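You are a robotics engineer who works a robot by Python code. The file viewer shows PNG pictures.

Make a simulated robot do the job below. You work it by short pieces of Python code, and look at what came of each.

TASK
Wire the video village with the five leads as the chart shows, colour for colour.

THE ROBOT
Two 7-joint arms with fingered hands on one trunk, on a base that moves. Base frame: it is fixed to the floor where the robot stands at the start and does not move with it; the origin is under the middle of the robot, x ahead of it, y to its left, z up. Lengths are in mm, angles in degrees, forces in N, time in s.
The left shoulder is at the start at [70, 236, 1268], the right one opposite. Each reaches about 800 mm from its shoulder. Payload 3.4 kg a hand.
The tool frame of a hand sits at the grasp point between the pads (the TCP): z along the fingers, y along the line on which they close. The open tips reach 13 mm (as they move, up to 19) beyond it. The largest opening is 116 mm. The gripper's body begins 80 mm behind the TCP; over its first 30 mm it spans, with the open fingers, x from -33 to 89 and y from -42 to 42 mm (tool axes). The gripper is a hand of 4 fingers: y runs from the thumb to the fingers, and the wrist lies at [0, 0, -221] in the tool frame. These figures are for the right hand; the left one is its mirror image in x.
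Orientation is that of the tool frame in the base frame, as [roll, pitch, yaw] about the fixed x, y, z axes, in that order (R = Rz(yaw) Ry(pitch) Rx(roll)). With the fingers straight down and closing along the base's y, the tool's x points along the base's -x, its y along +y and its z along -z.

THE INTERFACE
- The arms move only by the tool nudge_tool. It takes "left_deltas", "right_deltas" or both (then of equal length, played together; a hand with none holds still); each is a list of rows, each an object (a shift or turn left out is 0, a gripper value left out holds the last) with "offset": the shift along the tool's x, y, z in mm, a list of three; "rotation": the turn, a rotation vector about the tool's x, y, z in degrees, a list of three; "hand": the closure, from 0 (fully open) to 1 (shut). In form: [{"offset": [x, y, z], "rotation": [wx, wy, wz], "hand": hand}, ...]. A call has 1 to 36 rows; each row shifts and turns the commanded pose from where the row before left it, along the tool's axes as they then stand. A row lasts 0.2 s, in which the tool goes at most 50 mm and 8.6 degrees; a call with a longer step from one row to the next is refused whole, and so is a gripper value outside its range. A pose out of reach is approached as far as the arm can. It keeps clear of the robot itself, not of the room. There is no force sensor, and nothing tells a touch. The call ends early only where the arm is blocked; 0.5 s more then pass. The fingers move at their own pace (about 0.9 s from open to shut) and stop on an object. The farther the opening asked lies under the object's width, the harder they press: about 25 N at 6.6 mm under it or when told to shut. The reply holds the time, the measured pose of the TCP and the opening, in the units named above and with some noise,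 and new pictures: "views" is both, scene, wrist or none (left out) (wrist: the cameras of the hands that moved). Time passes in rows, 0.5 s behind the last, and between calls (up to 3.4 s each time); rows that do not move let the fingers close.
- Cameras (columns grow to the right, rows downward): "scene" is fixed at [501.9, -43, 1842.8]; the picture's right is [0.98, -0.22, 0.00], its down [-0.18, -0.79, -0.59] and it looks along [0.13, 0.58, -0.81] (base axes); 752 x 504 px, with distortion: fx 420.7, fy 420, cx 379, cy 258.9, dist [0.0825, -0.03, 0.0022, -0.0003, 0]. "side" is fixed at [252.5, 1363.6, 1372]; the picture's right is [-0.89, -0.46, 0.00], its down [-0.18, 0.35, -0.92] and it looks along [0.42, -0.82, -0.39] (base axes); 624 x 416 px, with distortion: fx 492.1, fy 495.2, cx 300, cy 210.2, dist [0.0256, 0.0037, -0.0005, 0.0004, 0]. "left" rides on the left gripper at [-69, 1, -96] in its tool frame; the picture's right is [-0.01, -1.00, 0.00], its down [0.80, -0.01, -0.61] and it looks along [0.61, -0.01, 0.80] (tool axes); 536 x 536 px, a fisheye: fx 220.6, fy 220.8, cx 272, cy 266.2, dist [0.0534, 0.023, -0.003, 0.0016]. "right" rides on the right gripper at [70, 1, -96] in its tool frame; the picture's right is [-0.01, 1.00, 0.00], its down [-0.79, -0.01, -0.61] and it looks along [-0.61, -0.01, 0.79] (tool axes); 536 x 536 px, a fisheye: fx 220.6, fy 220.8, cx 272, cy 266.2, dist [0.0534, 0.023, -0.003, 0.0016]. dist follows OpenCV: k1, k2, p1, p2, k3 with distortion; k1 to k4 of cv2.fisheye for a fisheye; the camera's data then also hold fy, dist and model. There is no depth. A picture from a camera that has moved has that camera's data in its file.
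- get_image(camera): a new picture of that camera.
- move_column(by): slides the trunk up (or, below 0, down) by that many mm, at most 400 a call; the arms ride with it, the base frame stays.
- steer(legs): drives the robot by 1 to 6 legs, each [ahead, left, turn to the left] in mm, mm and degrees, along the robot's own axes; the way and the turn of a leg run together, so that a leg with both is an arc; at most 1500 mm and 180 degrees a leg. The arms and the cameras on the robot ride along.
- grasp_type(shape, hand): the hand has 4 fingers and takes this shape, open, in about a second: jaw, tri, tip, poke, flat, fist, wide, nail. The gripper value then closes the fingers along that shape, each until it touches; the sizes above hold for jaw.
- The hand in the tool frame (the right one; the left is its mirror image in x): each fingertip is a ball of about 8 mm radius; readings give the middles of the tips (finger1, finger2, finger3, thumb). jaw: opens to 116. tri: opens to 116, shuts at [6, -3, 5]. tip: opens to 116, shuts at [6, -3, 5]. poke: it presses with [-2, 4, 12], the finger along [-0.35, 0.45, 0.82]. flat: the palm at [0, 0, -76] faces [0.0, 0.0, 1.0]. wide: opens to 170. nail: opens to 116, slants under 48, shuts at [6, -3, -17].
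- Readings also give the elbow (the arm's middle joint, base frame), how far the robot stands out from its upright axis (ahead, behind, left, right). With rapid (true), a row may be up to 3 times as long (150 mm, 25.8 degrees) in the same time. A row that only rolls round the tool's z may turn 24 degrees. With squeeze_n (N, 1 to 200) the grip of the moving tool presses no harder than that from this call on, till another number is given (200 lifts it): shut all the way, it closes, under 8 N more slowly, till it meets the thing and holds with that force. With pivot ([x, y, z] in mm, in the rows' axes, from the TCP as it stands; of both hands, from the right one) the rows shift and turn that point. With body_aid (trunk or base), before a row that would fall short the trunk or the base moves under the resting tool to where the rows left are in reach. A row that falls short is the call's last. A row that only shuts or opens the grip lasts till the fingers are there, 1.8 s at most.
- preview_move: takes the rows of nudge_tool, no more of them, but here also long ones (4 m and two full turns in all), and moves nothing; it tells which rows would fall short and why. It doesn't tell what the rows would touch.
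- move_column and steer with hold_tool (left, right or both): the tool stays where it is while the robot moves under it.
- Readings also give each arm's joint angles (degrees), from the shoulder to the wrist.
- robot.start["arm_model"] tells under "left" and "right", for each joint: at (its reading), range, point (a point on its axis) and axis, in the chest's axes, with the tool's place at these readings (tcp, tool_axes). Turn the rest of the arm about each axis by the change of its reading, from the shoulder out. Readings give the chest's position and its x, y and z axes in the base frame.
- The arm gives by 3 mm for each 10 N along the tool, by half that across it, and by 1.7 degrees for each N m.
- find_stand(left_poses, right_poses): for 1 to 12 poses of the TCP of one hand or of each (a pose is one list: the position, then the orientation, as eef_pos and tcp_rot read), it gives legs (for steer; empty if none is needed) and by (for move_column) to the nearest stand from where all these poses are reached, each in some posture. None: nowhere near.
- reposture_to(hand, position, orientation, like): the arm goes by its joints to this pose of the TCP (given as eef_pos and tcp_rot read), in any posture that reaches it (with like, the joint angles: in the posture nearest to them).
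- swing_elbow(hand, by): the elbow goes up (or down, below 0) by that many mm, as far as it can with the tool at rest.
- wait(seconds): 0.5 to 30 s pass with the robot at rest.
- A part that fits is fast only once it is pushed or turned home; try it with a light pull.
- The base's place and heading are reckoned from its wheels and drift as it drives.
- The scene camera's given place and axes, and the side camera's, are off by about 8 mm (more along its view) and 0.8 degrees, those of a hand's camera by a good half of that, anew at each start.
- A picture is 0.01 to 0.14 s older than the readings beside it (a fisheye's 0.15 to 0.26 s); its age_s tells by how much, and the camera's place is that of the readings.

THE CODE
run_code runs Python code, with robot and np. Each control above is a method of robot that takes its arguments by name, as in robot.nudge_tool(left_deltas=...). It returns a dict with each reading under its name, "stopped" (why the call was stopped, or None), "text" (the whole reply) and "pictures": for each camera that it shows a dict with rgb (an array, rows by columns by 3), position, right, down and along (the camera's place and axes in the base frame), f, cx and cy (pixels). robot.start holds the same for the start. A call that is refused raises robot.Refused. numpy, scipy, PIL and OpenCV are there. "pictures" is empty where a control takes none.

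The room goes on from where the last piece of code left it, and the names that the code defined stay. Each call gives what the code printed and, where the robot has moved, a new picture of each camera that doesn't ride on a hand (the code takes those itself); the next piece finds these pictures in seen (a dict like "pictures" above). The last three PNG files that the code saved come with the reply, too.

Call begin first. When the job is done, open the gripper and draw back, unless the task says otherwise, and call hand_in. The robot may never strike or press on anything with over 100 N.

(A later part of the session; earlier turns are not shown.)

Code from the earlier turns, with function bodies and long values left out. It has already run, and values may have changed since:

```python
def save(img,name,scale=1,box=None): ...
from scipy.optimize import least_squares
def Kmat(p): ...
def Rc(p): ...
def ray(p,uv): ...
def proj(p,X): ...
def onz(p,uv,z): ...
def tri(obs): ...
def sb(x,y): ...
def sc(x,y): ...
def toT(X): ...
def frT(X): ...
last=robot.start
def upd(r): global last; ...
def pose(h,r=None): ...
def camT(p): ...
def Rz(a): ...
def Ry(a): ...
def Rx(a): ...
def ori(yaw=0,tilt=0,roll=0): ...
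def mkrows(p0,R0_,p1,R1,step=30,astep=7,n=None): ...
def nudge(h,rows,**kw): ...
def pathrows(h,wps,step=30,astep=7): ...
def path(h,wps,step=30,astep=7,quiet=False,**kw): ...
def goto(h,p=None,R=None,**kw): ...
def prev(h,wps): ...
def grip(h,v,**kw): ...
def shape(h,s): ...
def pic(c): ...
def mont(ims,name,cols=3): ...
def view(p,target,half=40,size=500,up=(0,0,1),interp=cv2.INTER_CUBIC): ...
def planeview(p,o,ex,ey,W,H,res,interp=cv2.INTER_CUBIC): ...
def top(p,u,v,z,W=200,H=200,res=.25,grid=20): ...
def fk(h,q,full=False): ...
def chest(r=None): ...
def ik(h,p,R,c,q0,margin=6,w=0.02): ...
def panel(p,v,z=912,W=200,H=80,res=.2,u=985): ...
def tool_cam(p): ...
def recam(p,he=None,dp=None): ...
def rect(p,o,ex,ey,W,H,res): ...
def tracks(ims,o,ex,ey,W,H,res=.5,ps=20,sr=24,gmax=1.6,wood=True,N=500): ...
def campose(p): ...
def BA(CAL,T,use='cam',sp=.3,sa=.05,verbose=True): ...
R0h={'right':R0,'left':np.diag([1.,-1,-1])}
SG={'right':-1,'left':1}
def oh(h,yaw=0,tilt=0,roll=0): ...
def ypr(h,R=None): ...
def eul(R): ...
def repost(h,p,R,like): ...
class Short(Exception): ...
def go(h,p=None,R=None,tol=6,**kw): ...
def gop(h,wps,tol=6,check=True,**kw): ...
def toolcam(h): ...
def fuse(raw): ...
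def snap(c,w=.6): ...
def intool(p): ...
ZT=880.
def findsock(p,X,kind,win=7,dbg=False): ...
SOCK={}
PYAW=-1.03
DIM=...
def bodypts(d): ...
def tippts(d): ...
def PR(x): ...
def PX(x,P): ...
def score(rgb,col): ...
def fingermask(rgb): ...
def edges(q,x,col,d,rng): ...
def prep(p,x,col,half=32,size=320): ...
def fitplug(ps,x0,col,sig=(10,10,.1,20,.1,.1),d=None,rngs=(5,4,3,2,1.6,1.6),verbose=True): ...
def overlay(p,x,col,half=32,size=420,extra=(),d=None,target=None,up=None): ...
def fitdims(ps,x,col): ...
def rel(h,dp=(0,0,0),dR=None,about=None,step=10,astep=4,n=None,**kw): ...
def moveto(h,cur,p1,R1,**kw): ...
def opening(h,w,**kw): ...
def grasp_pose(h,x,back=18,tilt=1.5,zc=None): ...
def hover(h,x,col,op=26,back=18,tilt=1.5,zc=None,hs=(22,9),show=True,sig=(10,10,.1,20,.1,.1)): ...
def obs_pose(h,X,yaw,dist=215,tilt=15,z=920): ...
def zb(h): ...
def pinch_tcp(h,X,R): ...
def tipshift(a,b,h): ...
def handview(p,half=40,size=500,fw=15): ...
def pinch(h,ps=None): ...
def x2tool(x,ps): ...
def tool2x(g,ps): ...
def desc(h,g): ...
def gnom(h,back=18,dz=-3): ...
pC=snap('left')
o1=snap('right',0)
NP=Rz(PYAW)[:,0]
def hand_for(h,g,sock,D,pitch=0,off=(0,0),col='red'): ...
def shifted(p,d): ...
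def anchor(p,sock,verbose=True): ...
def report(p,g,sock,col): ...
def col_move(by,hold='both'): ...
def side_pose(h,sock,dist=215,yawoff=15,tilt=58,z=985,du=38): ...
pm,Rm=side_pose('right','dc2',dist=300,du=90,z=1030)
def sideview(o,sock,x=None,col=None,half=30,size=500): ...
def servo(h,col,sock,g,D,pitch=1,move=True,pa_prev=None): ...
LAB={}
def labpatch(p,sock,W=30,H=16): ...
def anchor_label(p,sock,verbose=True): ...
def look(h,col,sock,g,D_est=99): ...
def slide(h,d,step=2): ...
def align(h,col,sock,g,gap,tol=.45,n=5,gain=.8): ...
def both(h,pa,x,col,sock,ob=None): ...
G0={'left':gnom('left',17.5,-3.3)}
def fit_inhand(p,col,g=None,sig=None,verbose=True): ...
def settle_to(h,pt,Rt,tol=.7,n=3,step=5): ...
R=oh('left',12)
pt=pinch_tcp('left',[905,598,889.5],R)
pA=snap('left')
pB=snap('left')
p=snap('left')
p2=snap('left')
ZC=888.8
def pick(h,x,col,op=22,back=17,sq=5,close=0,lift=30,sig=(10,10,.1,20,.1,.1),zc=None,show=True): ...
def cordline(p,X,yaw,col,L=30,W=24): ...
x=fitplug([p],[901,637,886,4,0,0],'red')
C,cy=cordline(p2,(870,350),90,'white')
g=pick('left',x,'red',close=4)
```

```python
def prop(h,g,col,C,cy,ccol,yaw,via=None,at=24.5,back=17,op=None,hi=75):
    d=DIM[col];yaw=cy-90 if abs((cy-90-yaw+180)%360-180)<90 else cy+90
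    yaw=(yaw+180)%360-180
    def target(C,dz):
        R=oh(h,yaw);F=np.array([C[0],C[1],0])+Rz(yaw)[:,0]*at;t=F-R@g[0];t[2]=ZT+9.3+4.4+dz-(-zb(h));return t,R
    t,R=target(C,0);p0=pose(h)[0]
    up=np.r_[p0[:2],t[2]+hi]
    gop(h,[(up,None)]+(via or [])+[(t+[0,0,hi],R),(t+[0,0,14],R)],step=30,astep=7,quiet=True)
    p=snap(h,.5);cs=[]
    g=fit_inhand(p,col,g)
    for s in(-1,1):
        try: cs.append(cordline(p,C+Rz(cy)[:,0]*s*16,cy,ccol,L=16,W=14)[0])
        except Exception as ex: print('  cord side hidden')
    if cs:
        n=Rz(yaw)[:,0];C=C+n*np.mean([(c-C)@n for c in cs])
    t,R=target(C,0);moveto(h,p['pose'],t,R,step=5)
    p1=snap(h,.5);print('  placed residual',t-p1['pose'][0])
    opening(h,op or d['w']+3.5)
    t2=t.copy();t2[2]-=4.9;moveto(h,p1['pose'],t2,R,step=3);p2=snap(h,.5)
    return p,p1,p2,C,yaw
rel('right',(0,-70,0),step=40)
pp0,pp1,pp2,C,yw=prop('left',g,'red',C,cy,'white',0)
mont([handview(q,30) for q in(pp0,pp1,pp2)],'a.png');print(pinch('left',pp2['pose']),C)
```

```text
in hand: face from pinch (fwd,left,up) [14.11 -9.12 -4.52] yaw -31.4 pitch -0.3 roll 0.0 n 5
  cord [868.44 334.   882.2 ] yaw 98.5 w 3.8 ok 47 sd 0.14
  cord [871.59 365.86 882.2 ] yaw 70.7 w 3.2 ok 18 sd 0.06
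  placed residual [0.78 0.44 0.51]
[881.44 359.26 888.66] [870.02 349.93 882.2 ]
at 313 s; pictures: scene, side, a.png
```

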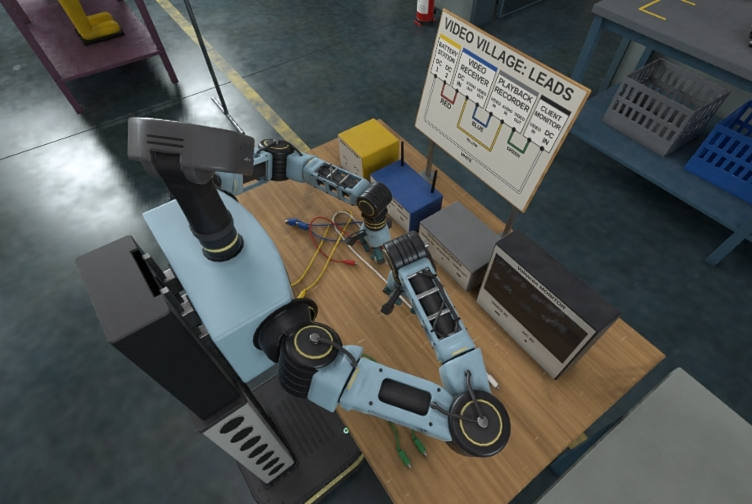

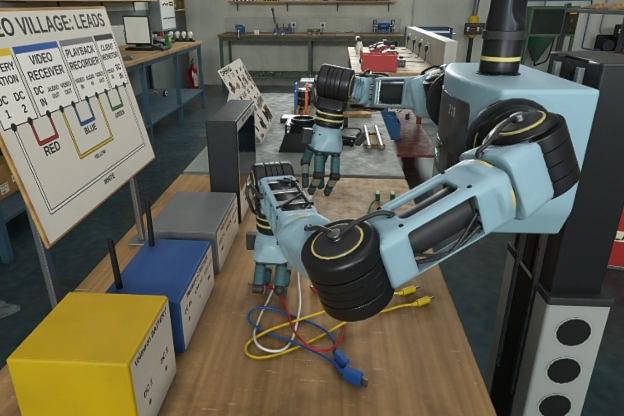

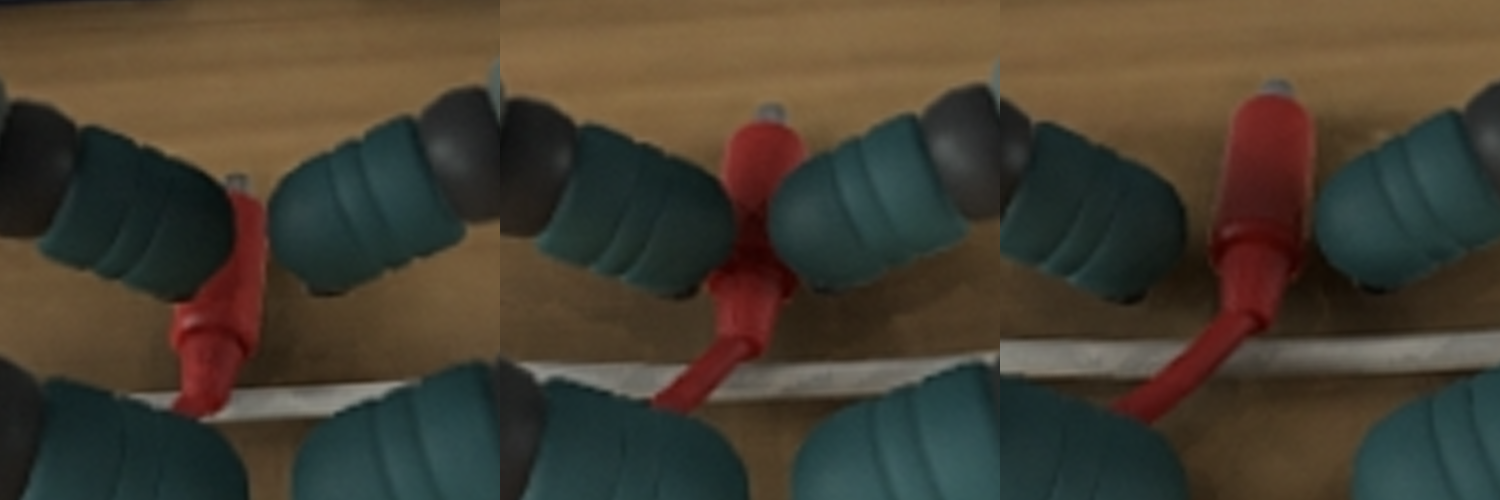

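```python
def ballz(h,p): return pinch(h,p['pose'])[2]
def touch(h,n=4):
    """lower until the hand stops sinking"""
    p=snap(h,.5);z=ballz(h,p)
    for i in range(n):
        if z<888.6: break
        d=max(1.3,z-889.0);rel(h,(0,0,-d),step=3);p=snap(h,.5);z2=ballz(h,p);print('  down %.1f: ball z %.1f -> %.1f'%(d,z,z2))
        stop=(z-z2<.55*d and z2<890.6);z=z2
        if stop: break
    return p
x=fitplug([pp2],np.r_[pinch('left',pp2['pose'])[:2]+[24,-3],886,-6,0,0],'red')
opening('left',20);rel('left',(0,0,3))
p=snap('left');x=fitplug([p],x,'red');pg,Rg=grasp_pose('left',x,17,0,891);print(pg-p['pose'][0])
moveto('left',p['pose'],pg,Rg,step=3)
p=touch('left');x=fitplug([p],x,'red');G0['left']=x2tool(x,p['pose']);print(desc('left',G0['left']))
C,cy2=cordline(p,(870,350),86,'white',L=16,W=14)
mont([overlay(p,x,'red',32,500,extra=[C])],'a.png')
```

```text
red fit [903.35 352.89 885.98 -11.29   0.     0.  ] n [39] rms 0.29 mean 0.12
red fit [904.54 352.39 885.91 -12.25   0.02   0.01] n [52] rms 0.49 mean 0.32
[5.07 0.45 0.08]
  down 1.4: ball z 890.4 -> 891.2
  down 2.2: ball z 891.2 -> 889.4
  down 1.3: ball z 889.4 -> 888.9
red fit [905.8  353.13 885.82 -12.84   0.01   0.01] n [51] rms 0.41 mean 0.27
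face from pinch (fwd,left,up) [18.19  1.   -3.02] yaw -0.4 pitch 0.2 roll 0.2
  cord [866.02 350.28 882.2 ] yaw 85.5 w 5.4 ok 64 sd 0.06
at 320 s; pictures: scene, side, a.png
```

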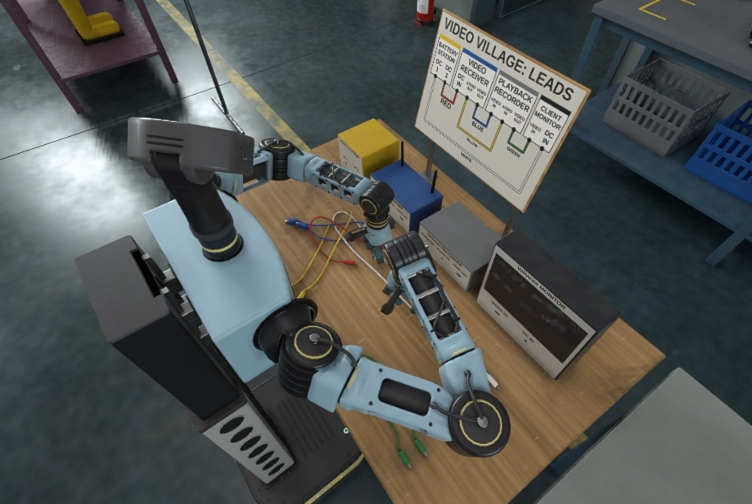

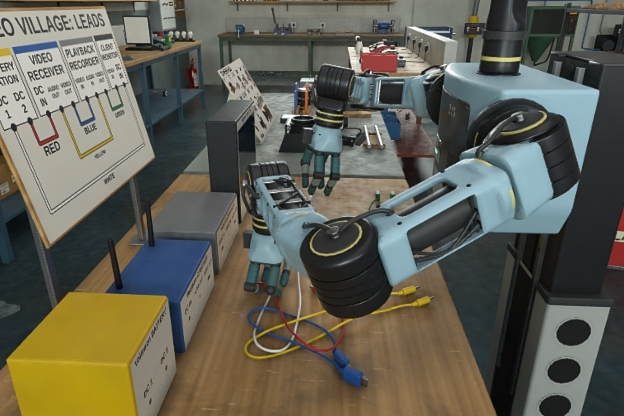

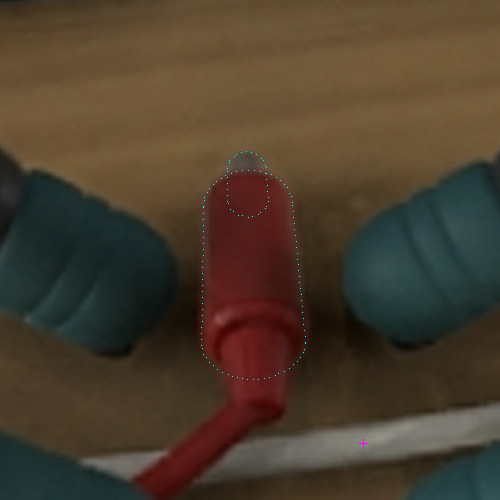

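```python
ax=Rz(x[3])[:,0];n=Rz(cy2-90)[:,0];dist=((x[:3]-C)@n)/(ax@n);print(dist)
grip('left',1,squeeze_n=4);upd(robot.wait(seconds=.6))
pc,Rcur=pose('left')
rows=mkrows(pc,Rcur,pc+[0,0,8],Rcur,8)+mkrows(pc,Rcur,pc-ax*(dist-24.5),Rcur,8)+mkrows(pc,Rcur,pc+[0,0,-2.5],Rcur,3)
nudge('left',rows);p1=snap('left',.5);print(ballz('left',p1),pinch('left',p1['pose']))
opening('left',16);p2=snap('left',.5)
mont([handview(q,30) for q in(p1,p2)],'a.png')
```

```text
39.85630291612013
892.0315671865658 [872.86 360.4  892.03]
at 325 s; pictures: scene, side, a.png
```

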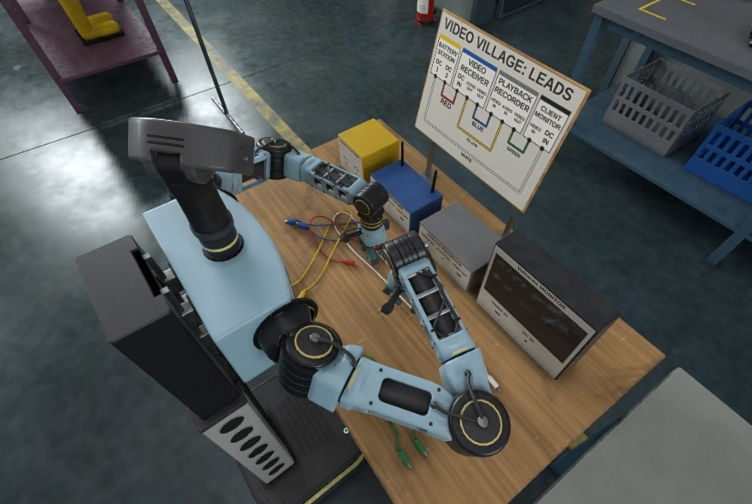

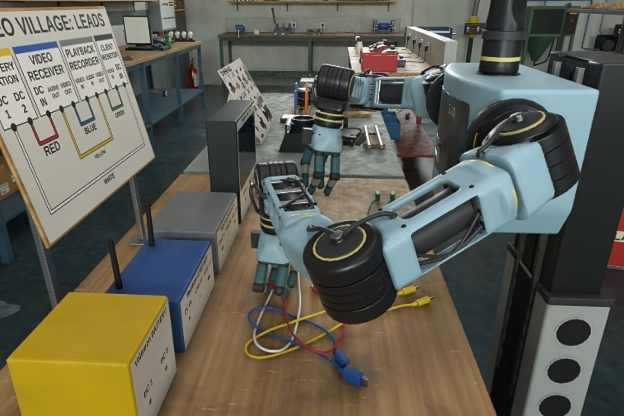

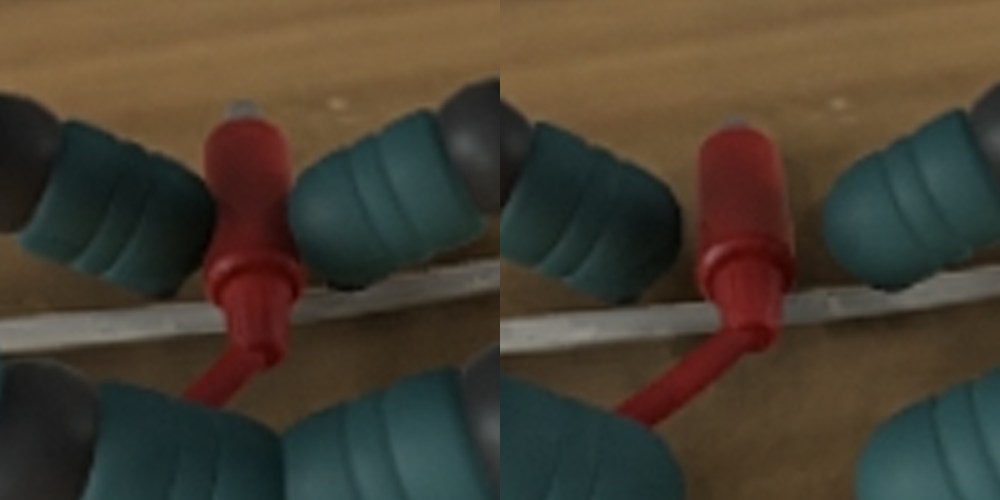

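```python
x0=np.r_[pinch('left',p2['pose'])[:2]+ax[:2]*17,885.8,x[3],-10,0]
y=fitplug([p2],x0,'red',sig=(10,10,.15,20,6,.1));print(desc('left',x2tool(y,p2['pose'])),'pinch-point z',PX(y,(-17,0,0))[2])
X=PX(y,(-17,0,0));R=oh('left',y[3]);t=pinch_tcp('left',[X[0],X[1],max(X[2],889.3)+1.5],R);print(t-p2['pose'][0])
moveto('left',p2['pose'],t,R,step=3)
p=touch('left');y=fitplug([p],y,'red',sig=(10,10,.15,20,6,.1));G0['left']=x2tool(y,p['pose']);print(desc('left',G0['left']))
def offaxis(h,g):
    d=np.array([19*SG[h],0,zb(h)])-g[0];return g[1].T@d
print('pinch in plug frame',offaxis('left',G0['left']))
mont([overlay(p,y,'red',32,500)],'a.png')
```

```text
red fit [892.   356.99 885.48 -12.45  -7.76   0.  ] n [54] rms 0.42 mean 0.27
face from pinch (fwd,left,up) [19.62  0.59 -6.45] yaw -0.2 pitch -7.4 roll 0.2 pinch-point z 887.7714933645819
[ 2.94  0.15 -1.36]
  down 1.6: ball z 890.6 -> 891.4
  down 2.4: ball z 891.4 -> 889.1
  down 1.3: ball z 889.1 -> 889.7
red fit [894.55 356.63 885.39 -12.64  -8.59  -0.  ] n [44] rms 0.44 mean 0.20
face from pinch (fwd,left,up) [19.36  2.01 -4.55] yaw 0.2 pitch -9.3 roll 0.3
pinch in plug frame [-19.84  -1.93   1.39]
at 330 s; pictures: scene, side, a.png
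```

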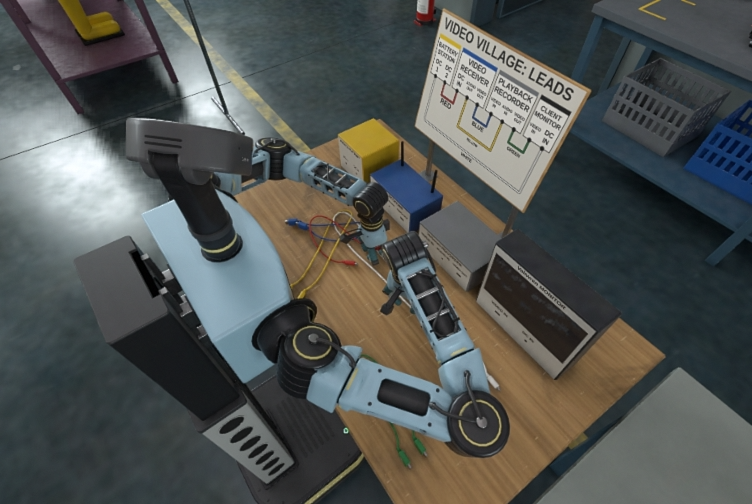

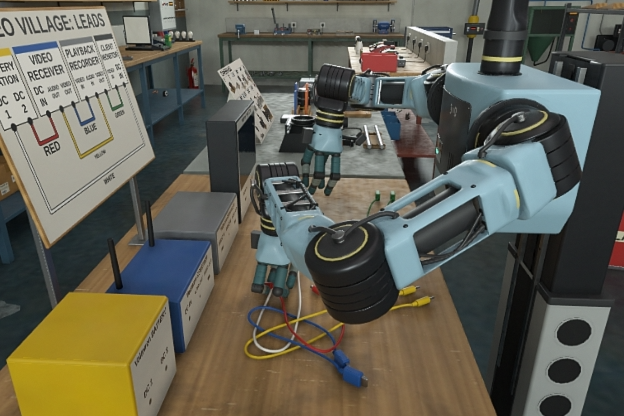

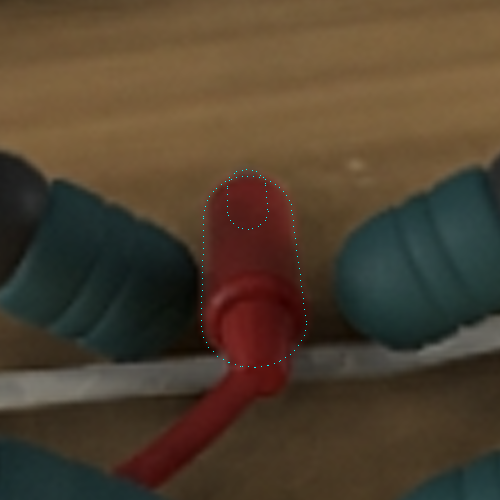

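```python
grip('left',1,squeeze_n=5);upd(robot.wait(seconds=.6))
rel('left',(0,0,40),step=8);pB=snap('left',.5)
G0['left']=(G0['left'][0]*[1,0,1],G0['left'][1])
g=fit_inhand(pB,'red');print(last['left_fingertips'],offaxis('left',g))
gop('left',[([820,420,935],oh('left',-25,9))],step=25,quiet=True)
po,Ro=obs_pose('right',pinch('left'),100,215,25,935)
opening('right',70);gop('right',[(po+[0,-40,30],Ro),(po,Ro)],quiet=True)
pC=snap('left');o1=snap('right',0);g=fit_inhand(pC,'red',g);x=tool2x(g,pC['pose'])
y=fitplug([o1],x,'red',sig=(5,1,3,1,15,.1));print('observer pitch',y[4],'in-hand pitch',x[4])
mont([overlay(pC,x,'red',32,500),overlay(o1,x,'red',32,500,extra=[pinch('left',pC['pose'])])],'a.png')
```

```text
in hand: face from pinch (fwd,left,up) [19.38 -1.22 -4.57] yaw 1.7 pitch -10.5 roll 0.3 n 34
[[-19.1, 7.6, -17.4], [18.8, 14.2, -19.0], [19.4, -10.7, -18.0], [-18.1, -4.1, -17.3]] [-19.84   1.81   0.96]
left at [819.7  423.21 936.9 ] err [-0.3   3.21  1.9 ] ang 0.4 open 0.3 J [ 66.  51. -73. 132.  70. -92. -38.] elb [ 694.  725. 1123.]
right at [855.9  309.67 941.1 ] err [-0.97  2.42  6.1 ] ang 0.2 open 69.9 J [  67.   30.  -73.  105.   84.  -78. -120.] elb [ 741.  -58. 1100.]
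Traceback (most recent call last):
  File "code43", line 8, in <module>
    opening('right',70);gop('right',[(po+[0,-40,30],Ro),(po,Ro)],quiet=True)
                        ~~~^^^^^^^^^^^^^^^^^^^^^^^^^^^^^^^^^^^^^^^^^^^^^^^^^
  File "code16", line 12, in gop
    if np.linalg.norm(pose(h)[0]-p)>tol or r['stopped']: raise Short(r['text'][:400])
                                                         ^^^^^^^^^^^^^^^^^^^^^^^^^^^^
Short: time_s: 339.7
left_eef_pos: [586.6, 712.2, 936.8]
left_tcp_rot: [-179.9, -9.1, -2.1]
left_opening: 0.3
left_shape: nail
left_fingertips: [[-19.1, 7.6, -17.4], [18.8, 14.2, -19.0], [19.4, -10.7, -18.0], [-18.1, -4.1, -17.3]]
left_joint angles: [66.2, 51.1, -73.2, 131.5, 70.1, -92.6, -38.3]
left_elbow: [349.5, 938.1, 1123.5]
right_eef_pos: [664.7, 621.8, 941.1]
right_tcp_rot: [-179.8, 25.0, -56.6]
r
at 340 s; pictures: scene, side
```

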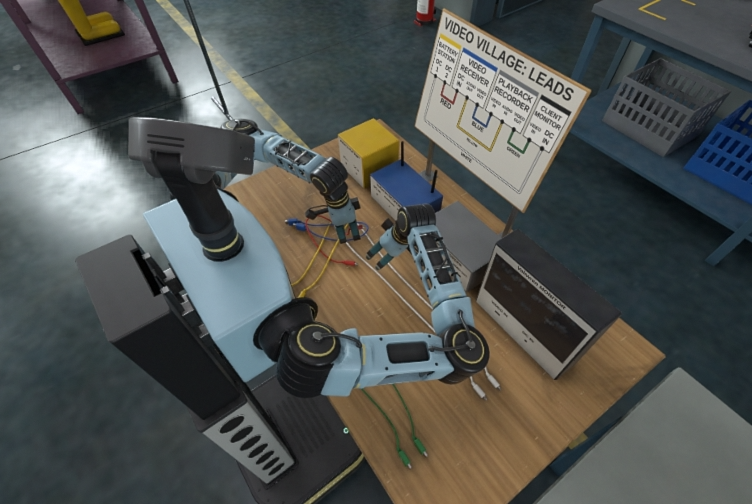

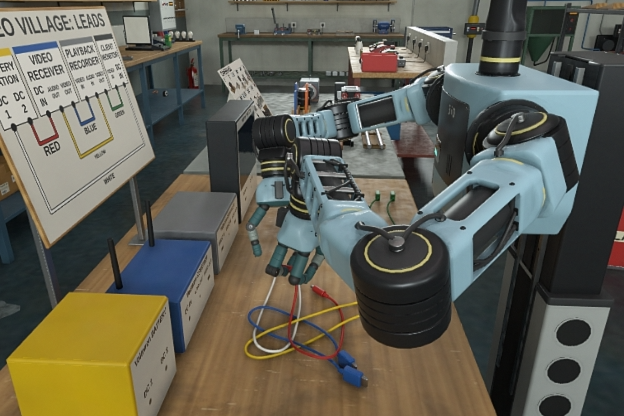

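```python
gop.__defaults__=(10,True);go.__defaults__=(None,None,10)
pC=snap('left');o1=snap('right',0);g=fit_inhand(pC,'red',g);x=tool2x(g,pC['pose'])
y=fitplug([o1],x,'red',sig=(5,1,3,1,15,.1));print('observer pitch',y[4],'in-hand pitch',x[4])
mont([overlay(pC,x,'red',32,500),overlay(o1,x,'red',32,500,extra=[pinch('left',pC['pose'])])],'a.png')
```

```text
in hand: face from pinch (fwd,left,up) [18.4  -0.98 -4.56] yaw 2.9 pitch -11.8 roll 0.3 n 28
red fit [848.61 406.84 956.31 -22.29  -3.34   0.03] n [20] rms 0.41 mean 0.01
observer pitch -3.341935657368909 in-hand pitch -2.718520054432213
at 340 s; pictures: scene, side, a.png
```

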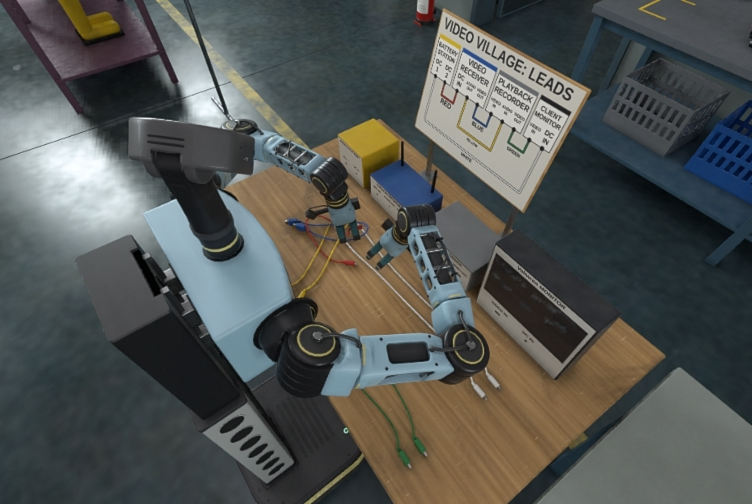

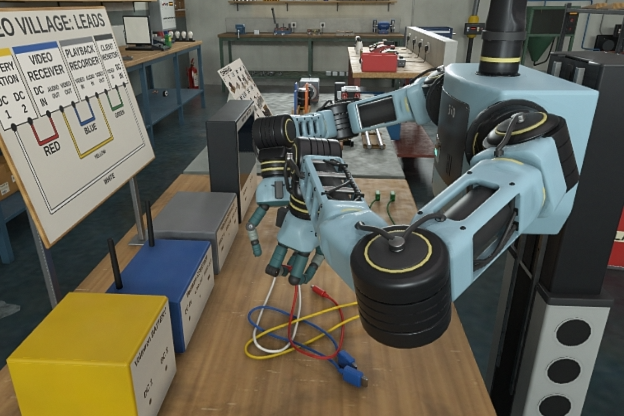

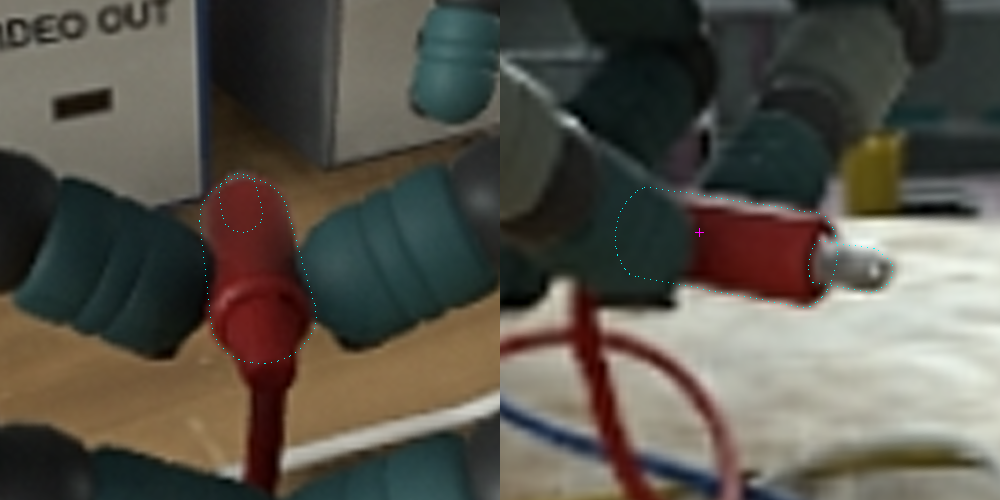

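```python
def fit_inhand(p,col,g=None,sig=None,verbose=True):
    """pose of the held plug; the prior ties the pinch point to the plug's axis as gripped"""
    h=p['name'];q=intool(p);M=R0h[h];Z=(np.zeros(3),M)
    for k in('position','right','down','along'): q[k]=M@q[k]
    x0=tool2x(G0[h],Z);xs=x0.copy() if g is None else tool2x(g,Z);d=DIM[col]
    pin=M@np.array([19*SG[h],0,zb(h)]);o0=offaxis(h,G0[h]);qq=prep(q,xs,col);y=xs.copy()
    for rng in(3,2,1.6,1.6):
        e=edges(qq,y,col,d,rng)
        def f(y):
            o=PR(y).T@(pin-y[:3]);r=[.3*np.array([(o[0]-o0[0])/1.5,(o[1])/3,(o[2]-o0[2])/.35,(y[3]-x0[3])/10,(y[4]-x0[4])/4,(y[5]-x0[5])/(4 if d['box'] else .1)])]
            if e: r.append(((proj(qq,PX(y,[a[0] for a in e]))-np.array([a[2] for a in e]))*np.array([a[1] for a in e])).sum(1)/e[0][3]*np.sqrt([a[4] for a in e])-.08)
            return np.concatenate(r)
        s=least_squares(f,y,loss='soft_l1',f_scale=.3*rng/1.6);y=s.x
    g2=x2tool(y,Z)
    if verbose: print('  in hand: pinch at',offaxis(h,g2),'yaw %.1f pitch %.1f roll %.1f n %d rms %.2f'%(y[3],y[4],y[5],len(e),np.sqrt(np.mean(s.fun[6:]**2)) if e else 0))
    if len(e)<10: raise Short('plug not seen in the hand')
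    return g2
def look(h,col,sock,g):
    p=snap(h,.5);g=fit_inhand(p,col,g);x=tool2x(g,p['pose']);gap=-(PX(x,(DIM[col]['tip'],0,0))-SOCK[sock])@NP
    pa=anchor(p,sock,False) if gap+DIM[col]['tip']>27 else None
    if pa is not None: LAB[sock]=labpatch(pa,sock)
    else: pa=anchor_label(p,sock,False) or p
    x,e=report(pa,g,sock,col);return g,pa,x,e
def approach(h,col,sock,g,via=(),hi=45):
    pt,Rt=hand_for(h,g,sock,45,0,col=col)
    gop(h,list(via)+[(pt+[-25,0,hi],Rt),(pt,Rt)],step=25,astep=6,quiet=True)
    g,pa,x,e=look(h,col,sock,g)
    moveto(h,pa['pose'],*hand_for(h,g,sock,31,0,col=col),step=5)
    return look(h,col,sock,g)
G0['left']=g
rel('right',(-20,-30,40),step=30)
g,pa,x,e=approach('left','red','dc2',g,via=[(pose('left')[0]+[0,20,45],None)],hi=70)
opening('right',25);po,Ro=side_pose('right','dc2');gop('right',[(pm,Rm),(po,Ro)],step=35,quiet=True)
g,pa,x,e=align('left','red','dc2',g,4)
both('left',pa,x,'red','dc2','right')
```

```text
left at [902.64 625.6  898.9 ] err [-0.41 -3.01 -0.52] ang 0.4 open 0.3 J [ 62.  76. -73. 114.  72. -75. -54.] elb [ 601.  787. 1153.]
  in hand: pinch at [-19.     1.89   0.76] yaw 0.5 pitch -12.8 roll 0.3 n 25 rms 0.13
  tip rel. socket (in,left,up) [-35.97  -4.4   -2.2 ] plug yaw -2.1 pitch -1.3 roll 1.0
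  in hand: pinch at [-19.24   1.79   0.72] yaw 0.2 pitch -13.7 roll 0.3 n 24 rms 0.16
  tip rel. socket (in,left,up) [-21.99  -0.93  -1.05] plug yaw -0.1 pitch -0.9 roll 0.4
right at [900.5 505.1 934.3] err [ 2.69 -2.9  -3.11] ang 0.2 open 23.9 J [  82.    9. -106.   90.   60.  -16. -155.] elb [ 778.   41. 1141.]
  in hand: pinch at [-19.19   1.86   0.77] yaw 0.5 pitch -14.1 roll 0.3 n 26 rms 0.13
  tip rel. socket (in,left,up) [-22.    -0.32  -1.29] plug yaw 0.1 pitch -1.3 roll 0.3
  in hand: pinch at [-18.99   1.68   0.78] yaw 0.3 pitch -14.4 roll 0.3 n 15 rms 0.23
  tip rel. socket (in,left,up) [-4.97 -0.46  0.56] plug yaw -0.0 pitch -1.7 roll 0.3
  in hand: pinch at [-19.03   1.81   0.79] yaw 0.6 pitch -14.6 roll 0.3 n 20 rms 0.21
  tip rel. socket (in,left,up) [-3.63 -0.6  -0.69] plug yaw 0.3 pitch -1.8 roll 0.3
  in hand: pinch at [-19.09   1.75   0.8 ] yaw 0.8 pitch -14.4 roll 0.3 n 19 rms 0.24
  tip rel. socket (in,left,up) [-3.78  0.09 -0.54] plug yaw 0.4 pitch -1.6 roll 0.3
  in hand: pinch at [-19.09   1.76   0.83] yaw 1.3 pitch -14.3 roll 0.3 n 21 rms 0.27
  tip rel. socket (in,left,up) [-2.99  0.53  0.36] plug yaw 1.0 pitch -1.5 roll 0.1
  in hand: pinch at [-19.07   1.81   0.79] yaw 0.5 pitch -14.5 roll 0.3 n 22 rms 0.20
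  tip rel. socket (in,left,up) [-4.71  0.01 -0.49] plug yaw 0.2 pitch -1.6 roll 0.3
at 360 s; pictures: scene, side, a.png
```

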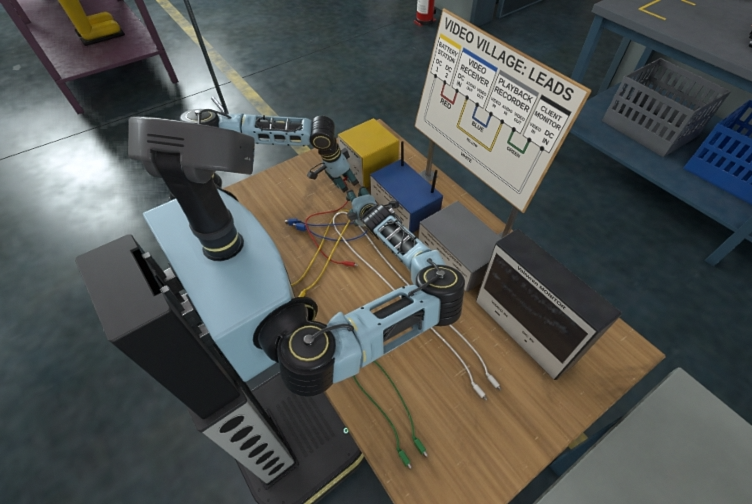

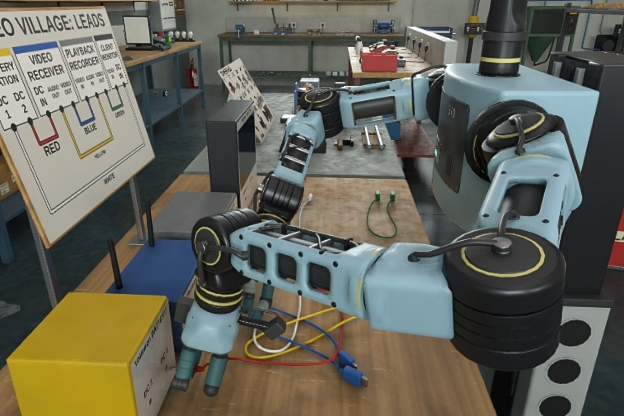

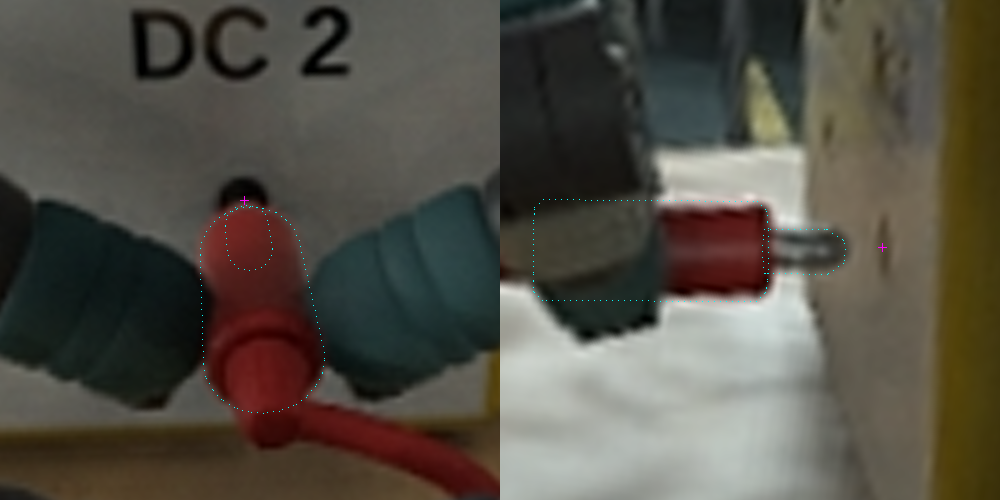

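```python
grip('left',1,squeeze_n=14)
g,pa,x,e=look('left','red','dc2',g);print(last['left_fingertips'])
ims=[]
for i,st in enumerate([3.5,3.5,3.5]):
    corr=np.clip(-e[1:]*.7,-1,1) if e[0]<0 else [0,0]
    slide('left',(st,*corr),step=1.5)
    g,pa,x,e=look('left','red','dc2',g)
    ims.append(sideview(snap('right',0),'dc2',x,'red',size=400))
mont(ims+[overlay(pa,x,'red',30,400,extra=[SOCK['dc2']])],'a.png',4);print(last['left_fingertips'])
```

```text
in hand: pinch at [-19.11   1.81   0.75] yaw 1.6 pitch -14.0 roll 0.3 n 19 rms 0.14
  tip rel. socket (in,left,up) [-4.59  0.5  -0.21] plug yaw 1.3 pitch -1.2 roll 0.1
[[-19.6, 7.1, -17.2], [19.0, 12.5, -18.5], [19.2, -10.1, -18.9], [-18.6, -2.7, -17.5]]
  in hand: pinch at [-19.16   1.81   0.75] yaw 1.6 pitch -13.7 roll 0.3 n 27 rms 0.14
  tip rel. socket (in,left,up) [-1.49  0.62  2.26] plug yaw 1.3 pitch -0.8 roll 0.1
  in hand: pinch at [-19.11   1.74   0.76] yaw 1.9 pitch -13.5 roll 0.3 n 26 rms 0.15
  tip rel. socket (in,left,up) [ 1.62 -0.03  1.07] plug yaw 1.6 pitch -0.7 roll 0.0
  in hand: pinch at [-18.59   1.65   0.79] yaw 2.7 pitch -15.8 roll 0.3 n 22 rms 0.16
  tip rel. socket (in,left,up) [ 3.17  0.49 -0.39] plug yaw 2.3 pitch -2.9 roll -0.2
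[[-19.6, 7.1, -17.2], [19.0, 12.5, -18.5], [19.2, -10.1, -18.9], [-18.6, -2.7, -17.5]]
at 366 s; pictures: scene, side, a.png
```

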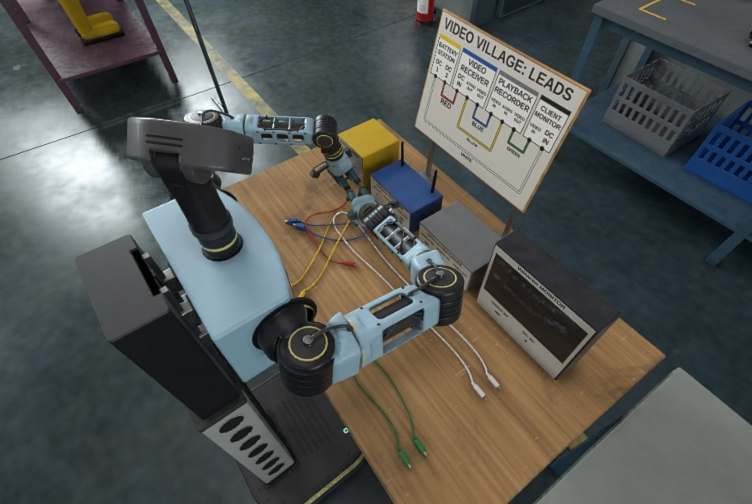

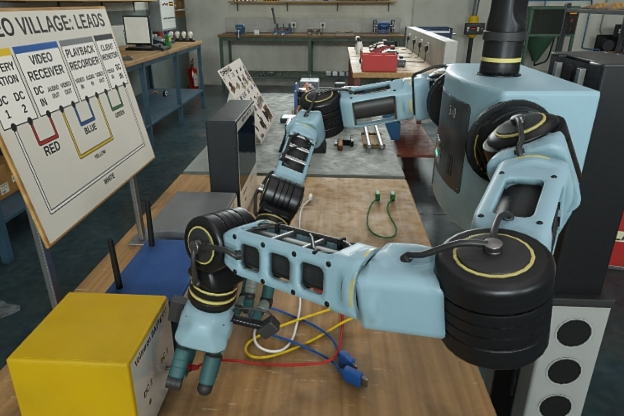

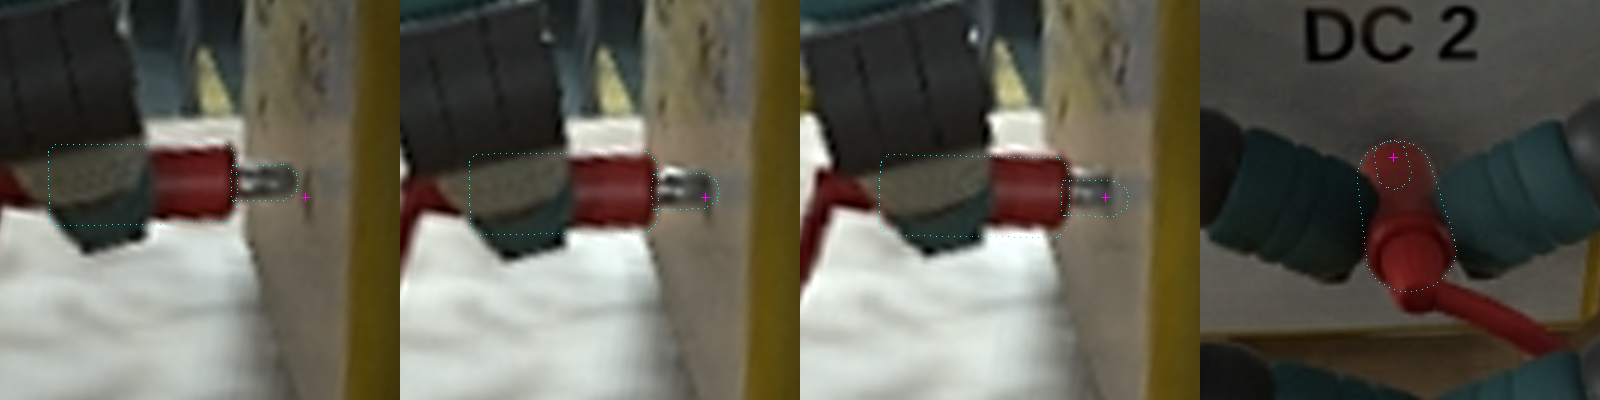

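```python
ims=[]
for i,st in enumerate([(2.5,-.3,-.7),(2.5,0,0),(2.5,0,0)]):
    slide('left',st,step=1.5)
    g,pa,x,e=look('left','red','dc2',g)
    ims.append(sideview(snap('right',0),'dc2',x,'red',size=400))
    if offaxis('left',g)[0]>-15.5: break
mont(ims+[overlay(pa,x,'red',30,400,extra=[SOCK['dc2']])],'a.png',4);print(last['left_fingertips'])
```

```text
in hand: pinch at [-18.41   1.69   0.82] yaw 2.9 pitch -14.5 roll 0.3 n 24 rms 0.18
  tip rel. socket (in,left,up) [ 4.58  0.59 -0.49] plug yaw 2.6 pitch -1.5 roll -0.3
  in hand: pinch at [-17.63   1.61   0.85] yaw 3.9 pitch -14.6 roll 0.3 n 22 rms 0.12
  tip rel. socket (in,left,up) [ 5.81  0.47 -0.55] plug yaw 3.5 pitch -1.6 roll -0.5
  in hand: pinch at [-14.25   1.5    0.96] yaw 3.7 pitch -15.2 roll 0.3 n 25 rms 0.11
  tip rel. socket (in,left,up) [ 5.69  0.49 -0.5 ] plug yaw 3.3 pitch -2.2 roll -0.5
[[-19.6, 7.1, -17.2], [18.8, 12.1, -19.4], [20.0, -8.5, -18.6], [-18.6, -2.7, -17.5]]
at 369 s; pictures: scene, side, a.png
```

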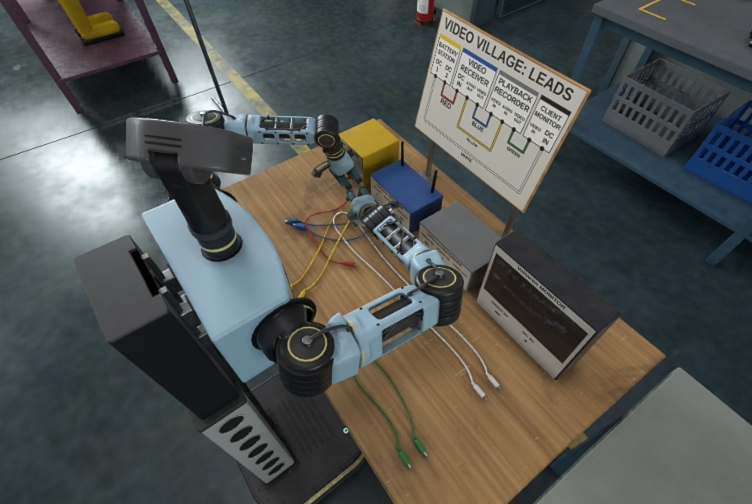

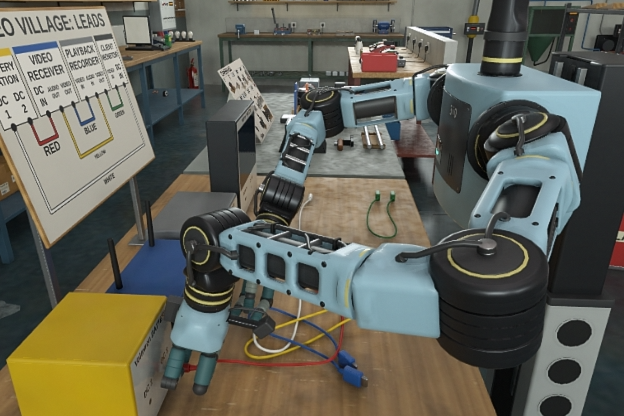

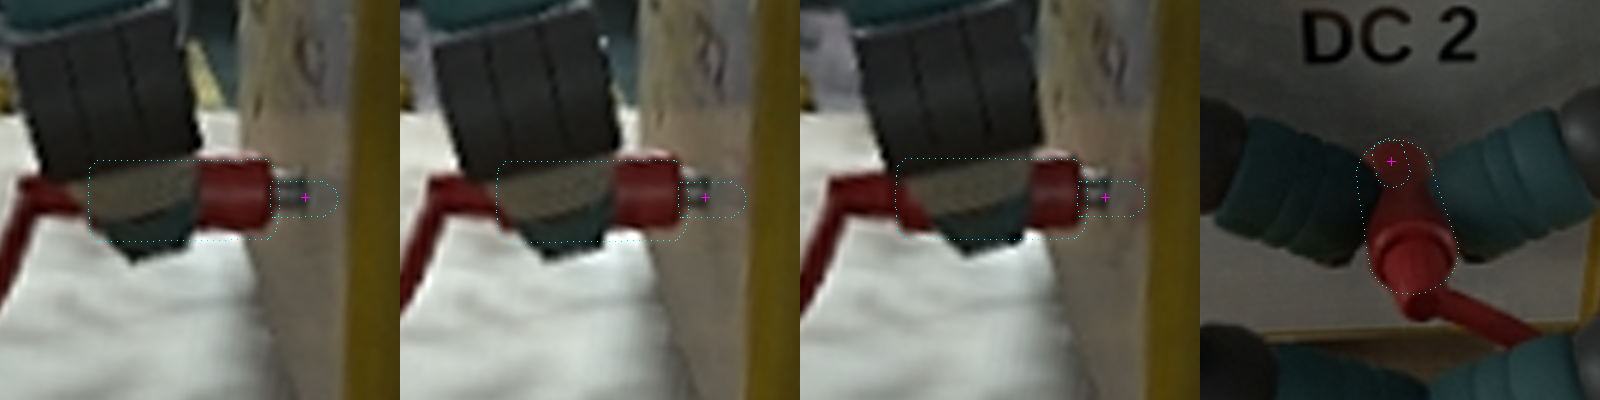

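```python
def fit_seated(p,col,sock,depth,sigd=3):
    """plug standing in the socket: its axis goes through the socket's mouth"""
    d=DIM[col];x0=np.r_[SOCK[sock]-NP*(d['tip']-depth),PYAW,0,0];qq=prep(p,x0,col);y=x0.copy()
    for rng in(4,3,2,1.6,1.6):
        e=edges(qq,y,col,d,rng)
        def f(y):
            o=PR(y).T@(SOCK[sock]-y[:3]);r=[.3*np.array([(o[0]-d['tip']+depth)/sigd,o[1]/.5,(o[2])/.25,(y[3]-PYAW)/5,(y[4])/3,y[5]/(3 if d['box'] else .1)])]
            if e: r.append(((proj(qq,PX(y,[a[0] for a in e]))-np.array([a[2] for a in e]))*np.array([a[1] for a in e])).sum(1)/e[0][3]*np.sqrt([a[4] for a in e])-.08)
            return np.concatenate(r)
        s=least_squares(f,y,loss='soft_l1',f_scale=.3*rng/1.6);y=s.x
    o=PR(y).T@(SOCK[sock]-y[:3]);print('  seated: gap %.1f side %.1f/%.1f yaw %.1f pitch %.1f n %d rms %.2f'%(o[0],o[1],o[2],y[3]-PYAW,y[4],len(e),np.sqrt(np.mean(s.fun[6:]**2)) if e else 0))
    return y
def look_seated(h,col,sock,depth):
    p=snap(h,.5);pa=anchor_label(p,sock) or p;y=fit_seated(pa,col,sock,depth)
    o=Rz(PYAW).T@(pinch(h,pa['pose'])-y[:3]);print('  pinch from face',o);return pa,y,o
slide('left',(-1.5,0,0));opening('left',20)
pa,y,o=look_seated('left','red','dc2',5.7)
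for i in range(3):
    d=np.array([-21,0,0])-o
    if abs(d[0])<1.2 and np.abs(d[1:]).max()<.6: break
    slide('left',d*[1,.8,.8],step=3);pa,y,o=look_seated('left','red','dc2',5.7)
both('left',pa,y,'red','dc2','right')
```

```text
label shift [ 0.04 -0.4   0.19] 0.97
  seated: gap 1.4 side 0.4/1.5 yaw 1.8 pitch 3.9 n 54 rms 0.29
  pinch from face [-16.67   1.04   1.93]
  label shift [-0.05  0.   -0.18] 0.97
  seated: gap 1.7 side 0.1/1.2 yaw 2.3 pitch 3.1 n 47 rms 0.23
  pinch from face [-19.25   0.32   0.36]
  label shift [-0.07 -0.4  -0.18] 0.96
  seated: gap 2.6 side 0.2/0.8 yaw 2.1 pitch 2.9 n 48 rms 0.23
  pinch from face [-20.8    0.11  -0.45]
at 374 s; pictures: scene, side, a.png
```

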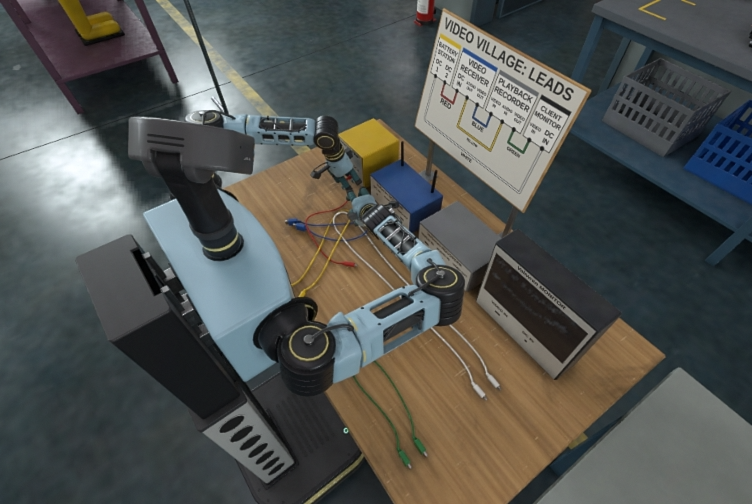

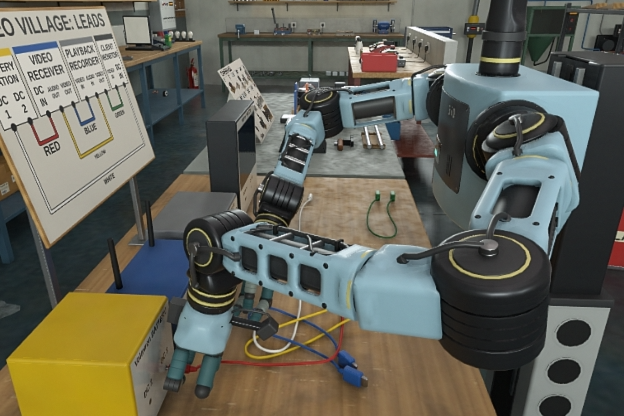

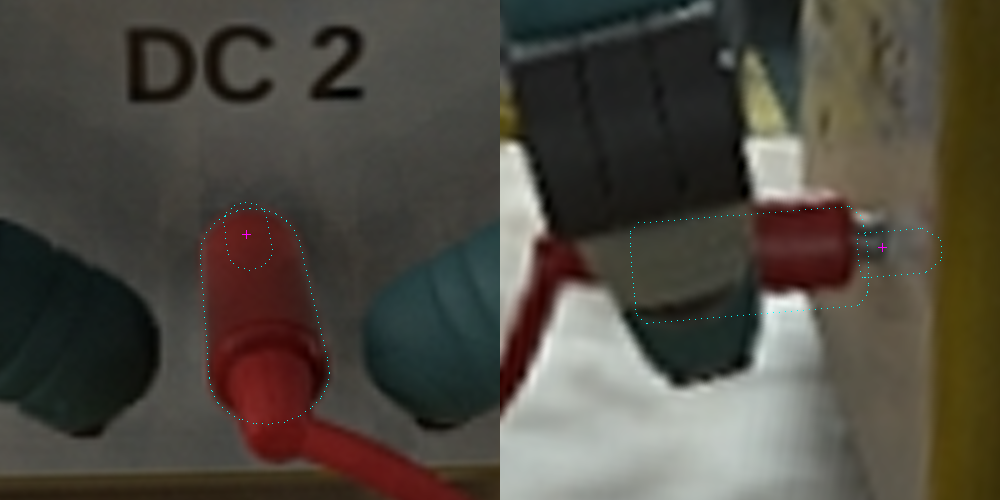

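```python
slide('left',(0,0,.8))
grip('left',1,squeeze_n=30);upd(robot.wait(seconds=.5));print(last['left_fingertips'])
ims=[]
pa,y,o=look_seated('left','red','dc2',5.7);ims.append(sideview(snap('right',0),'dc2',size=400))
for i in range(3):
    slide('left',(2.5,0,0),step=2.5)
    pa,y,o=look_seated('left','red','dc2',7+i)
    ims.append(sideview(snap('right',0),'dc2',size=400))
    if o[0]>-13: break
mont(ims,'a.png',4);print(last['left_fingertips'])
```

```text
[[-18.9, 4.8, -19.8], [19.3, 9.4, -18.2], [19.1, -11.5, -18.4], [-19.4, -4.6, -20.2]]
  label shift [ 0.02  0.4  -0.  ] 0.97
  seated: gap 4.3 side -0.2/0.1 yaw 1.1 pitch 0.0 n 26 rms 0.17
  pinch from face [-18.72  -0.96  -0.49]
  label shift [-0.12  1.01 -0.56] 0.97
  seated: gap 4.0 side -0.1/0.1 yaw 2.0 pitch 0.2 n 28 rms 0.16
  pinch from face [-18.32  -1.37  -0.55]
  label shift [-0.01 -0.2   0.  ] 0.97
  seated: gap 4.1 side -0.2/0.1 yaw 0.9 pitch -0.3 n 26 rms 0.15
  pinch from face [-17.93  -0.97  -0.45]
  label shift [-0.  0.  0.] 0.96
  seated: gap 0.2 side -0.2/0.1 yaw 0.5 pitch 0.2 n 27 rms 0.22
  pinch from face [-17.95  -0.91  -0.8 ]
[[-18.9, 4.8, -19.8], [19.3, 9.4, -18.2], [19.1, -11.5, -18.4], [-19.4, -4.6, -20.2]]
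at 381 s; pictures: scene, side, a.png
```

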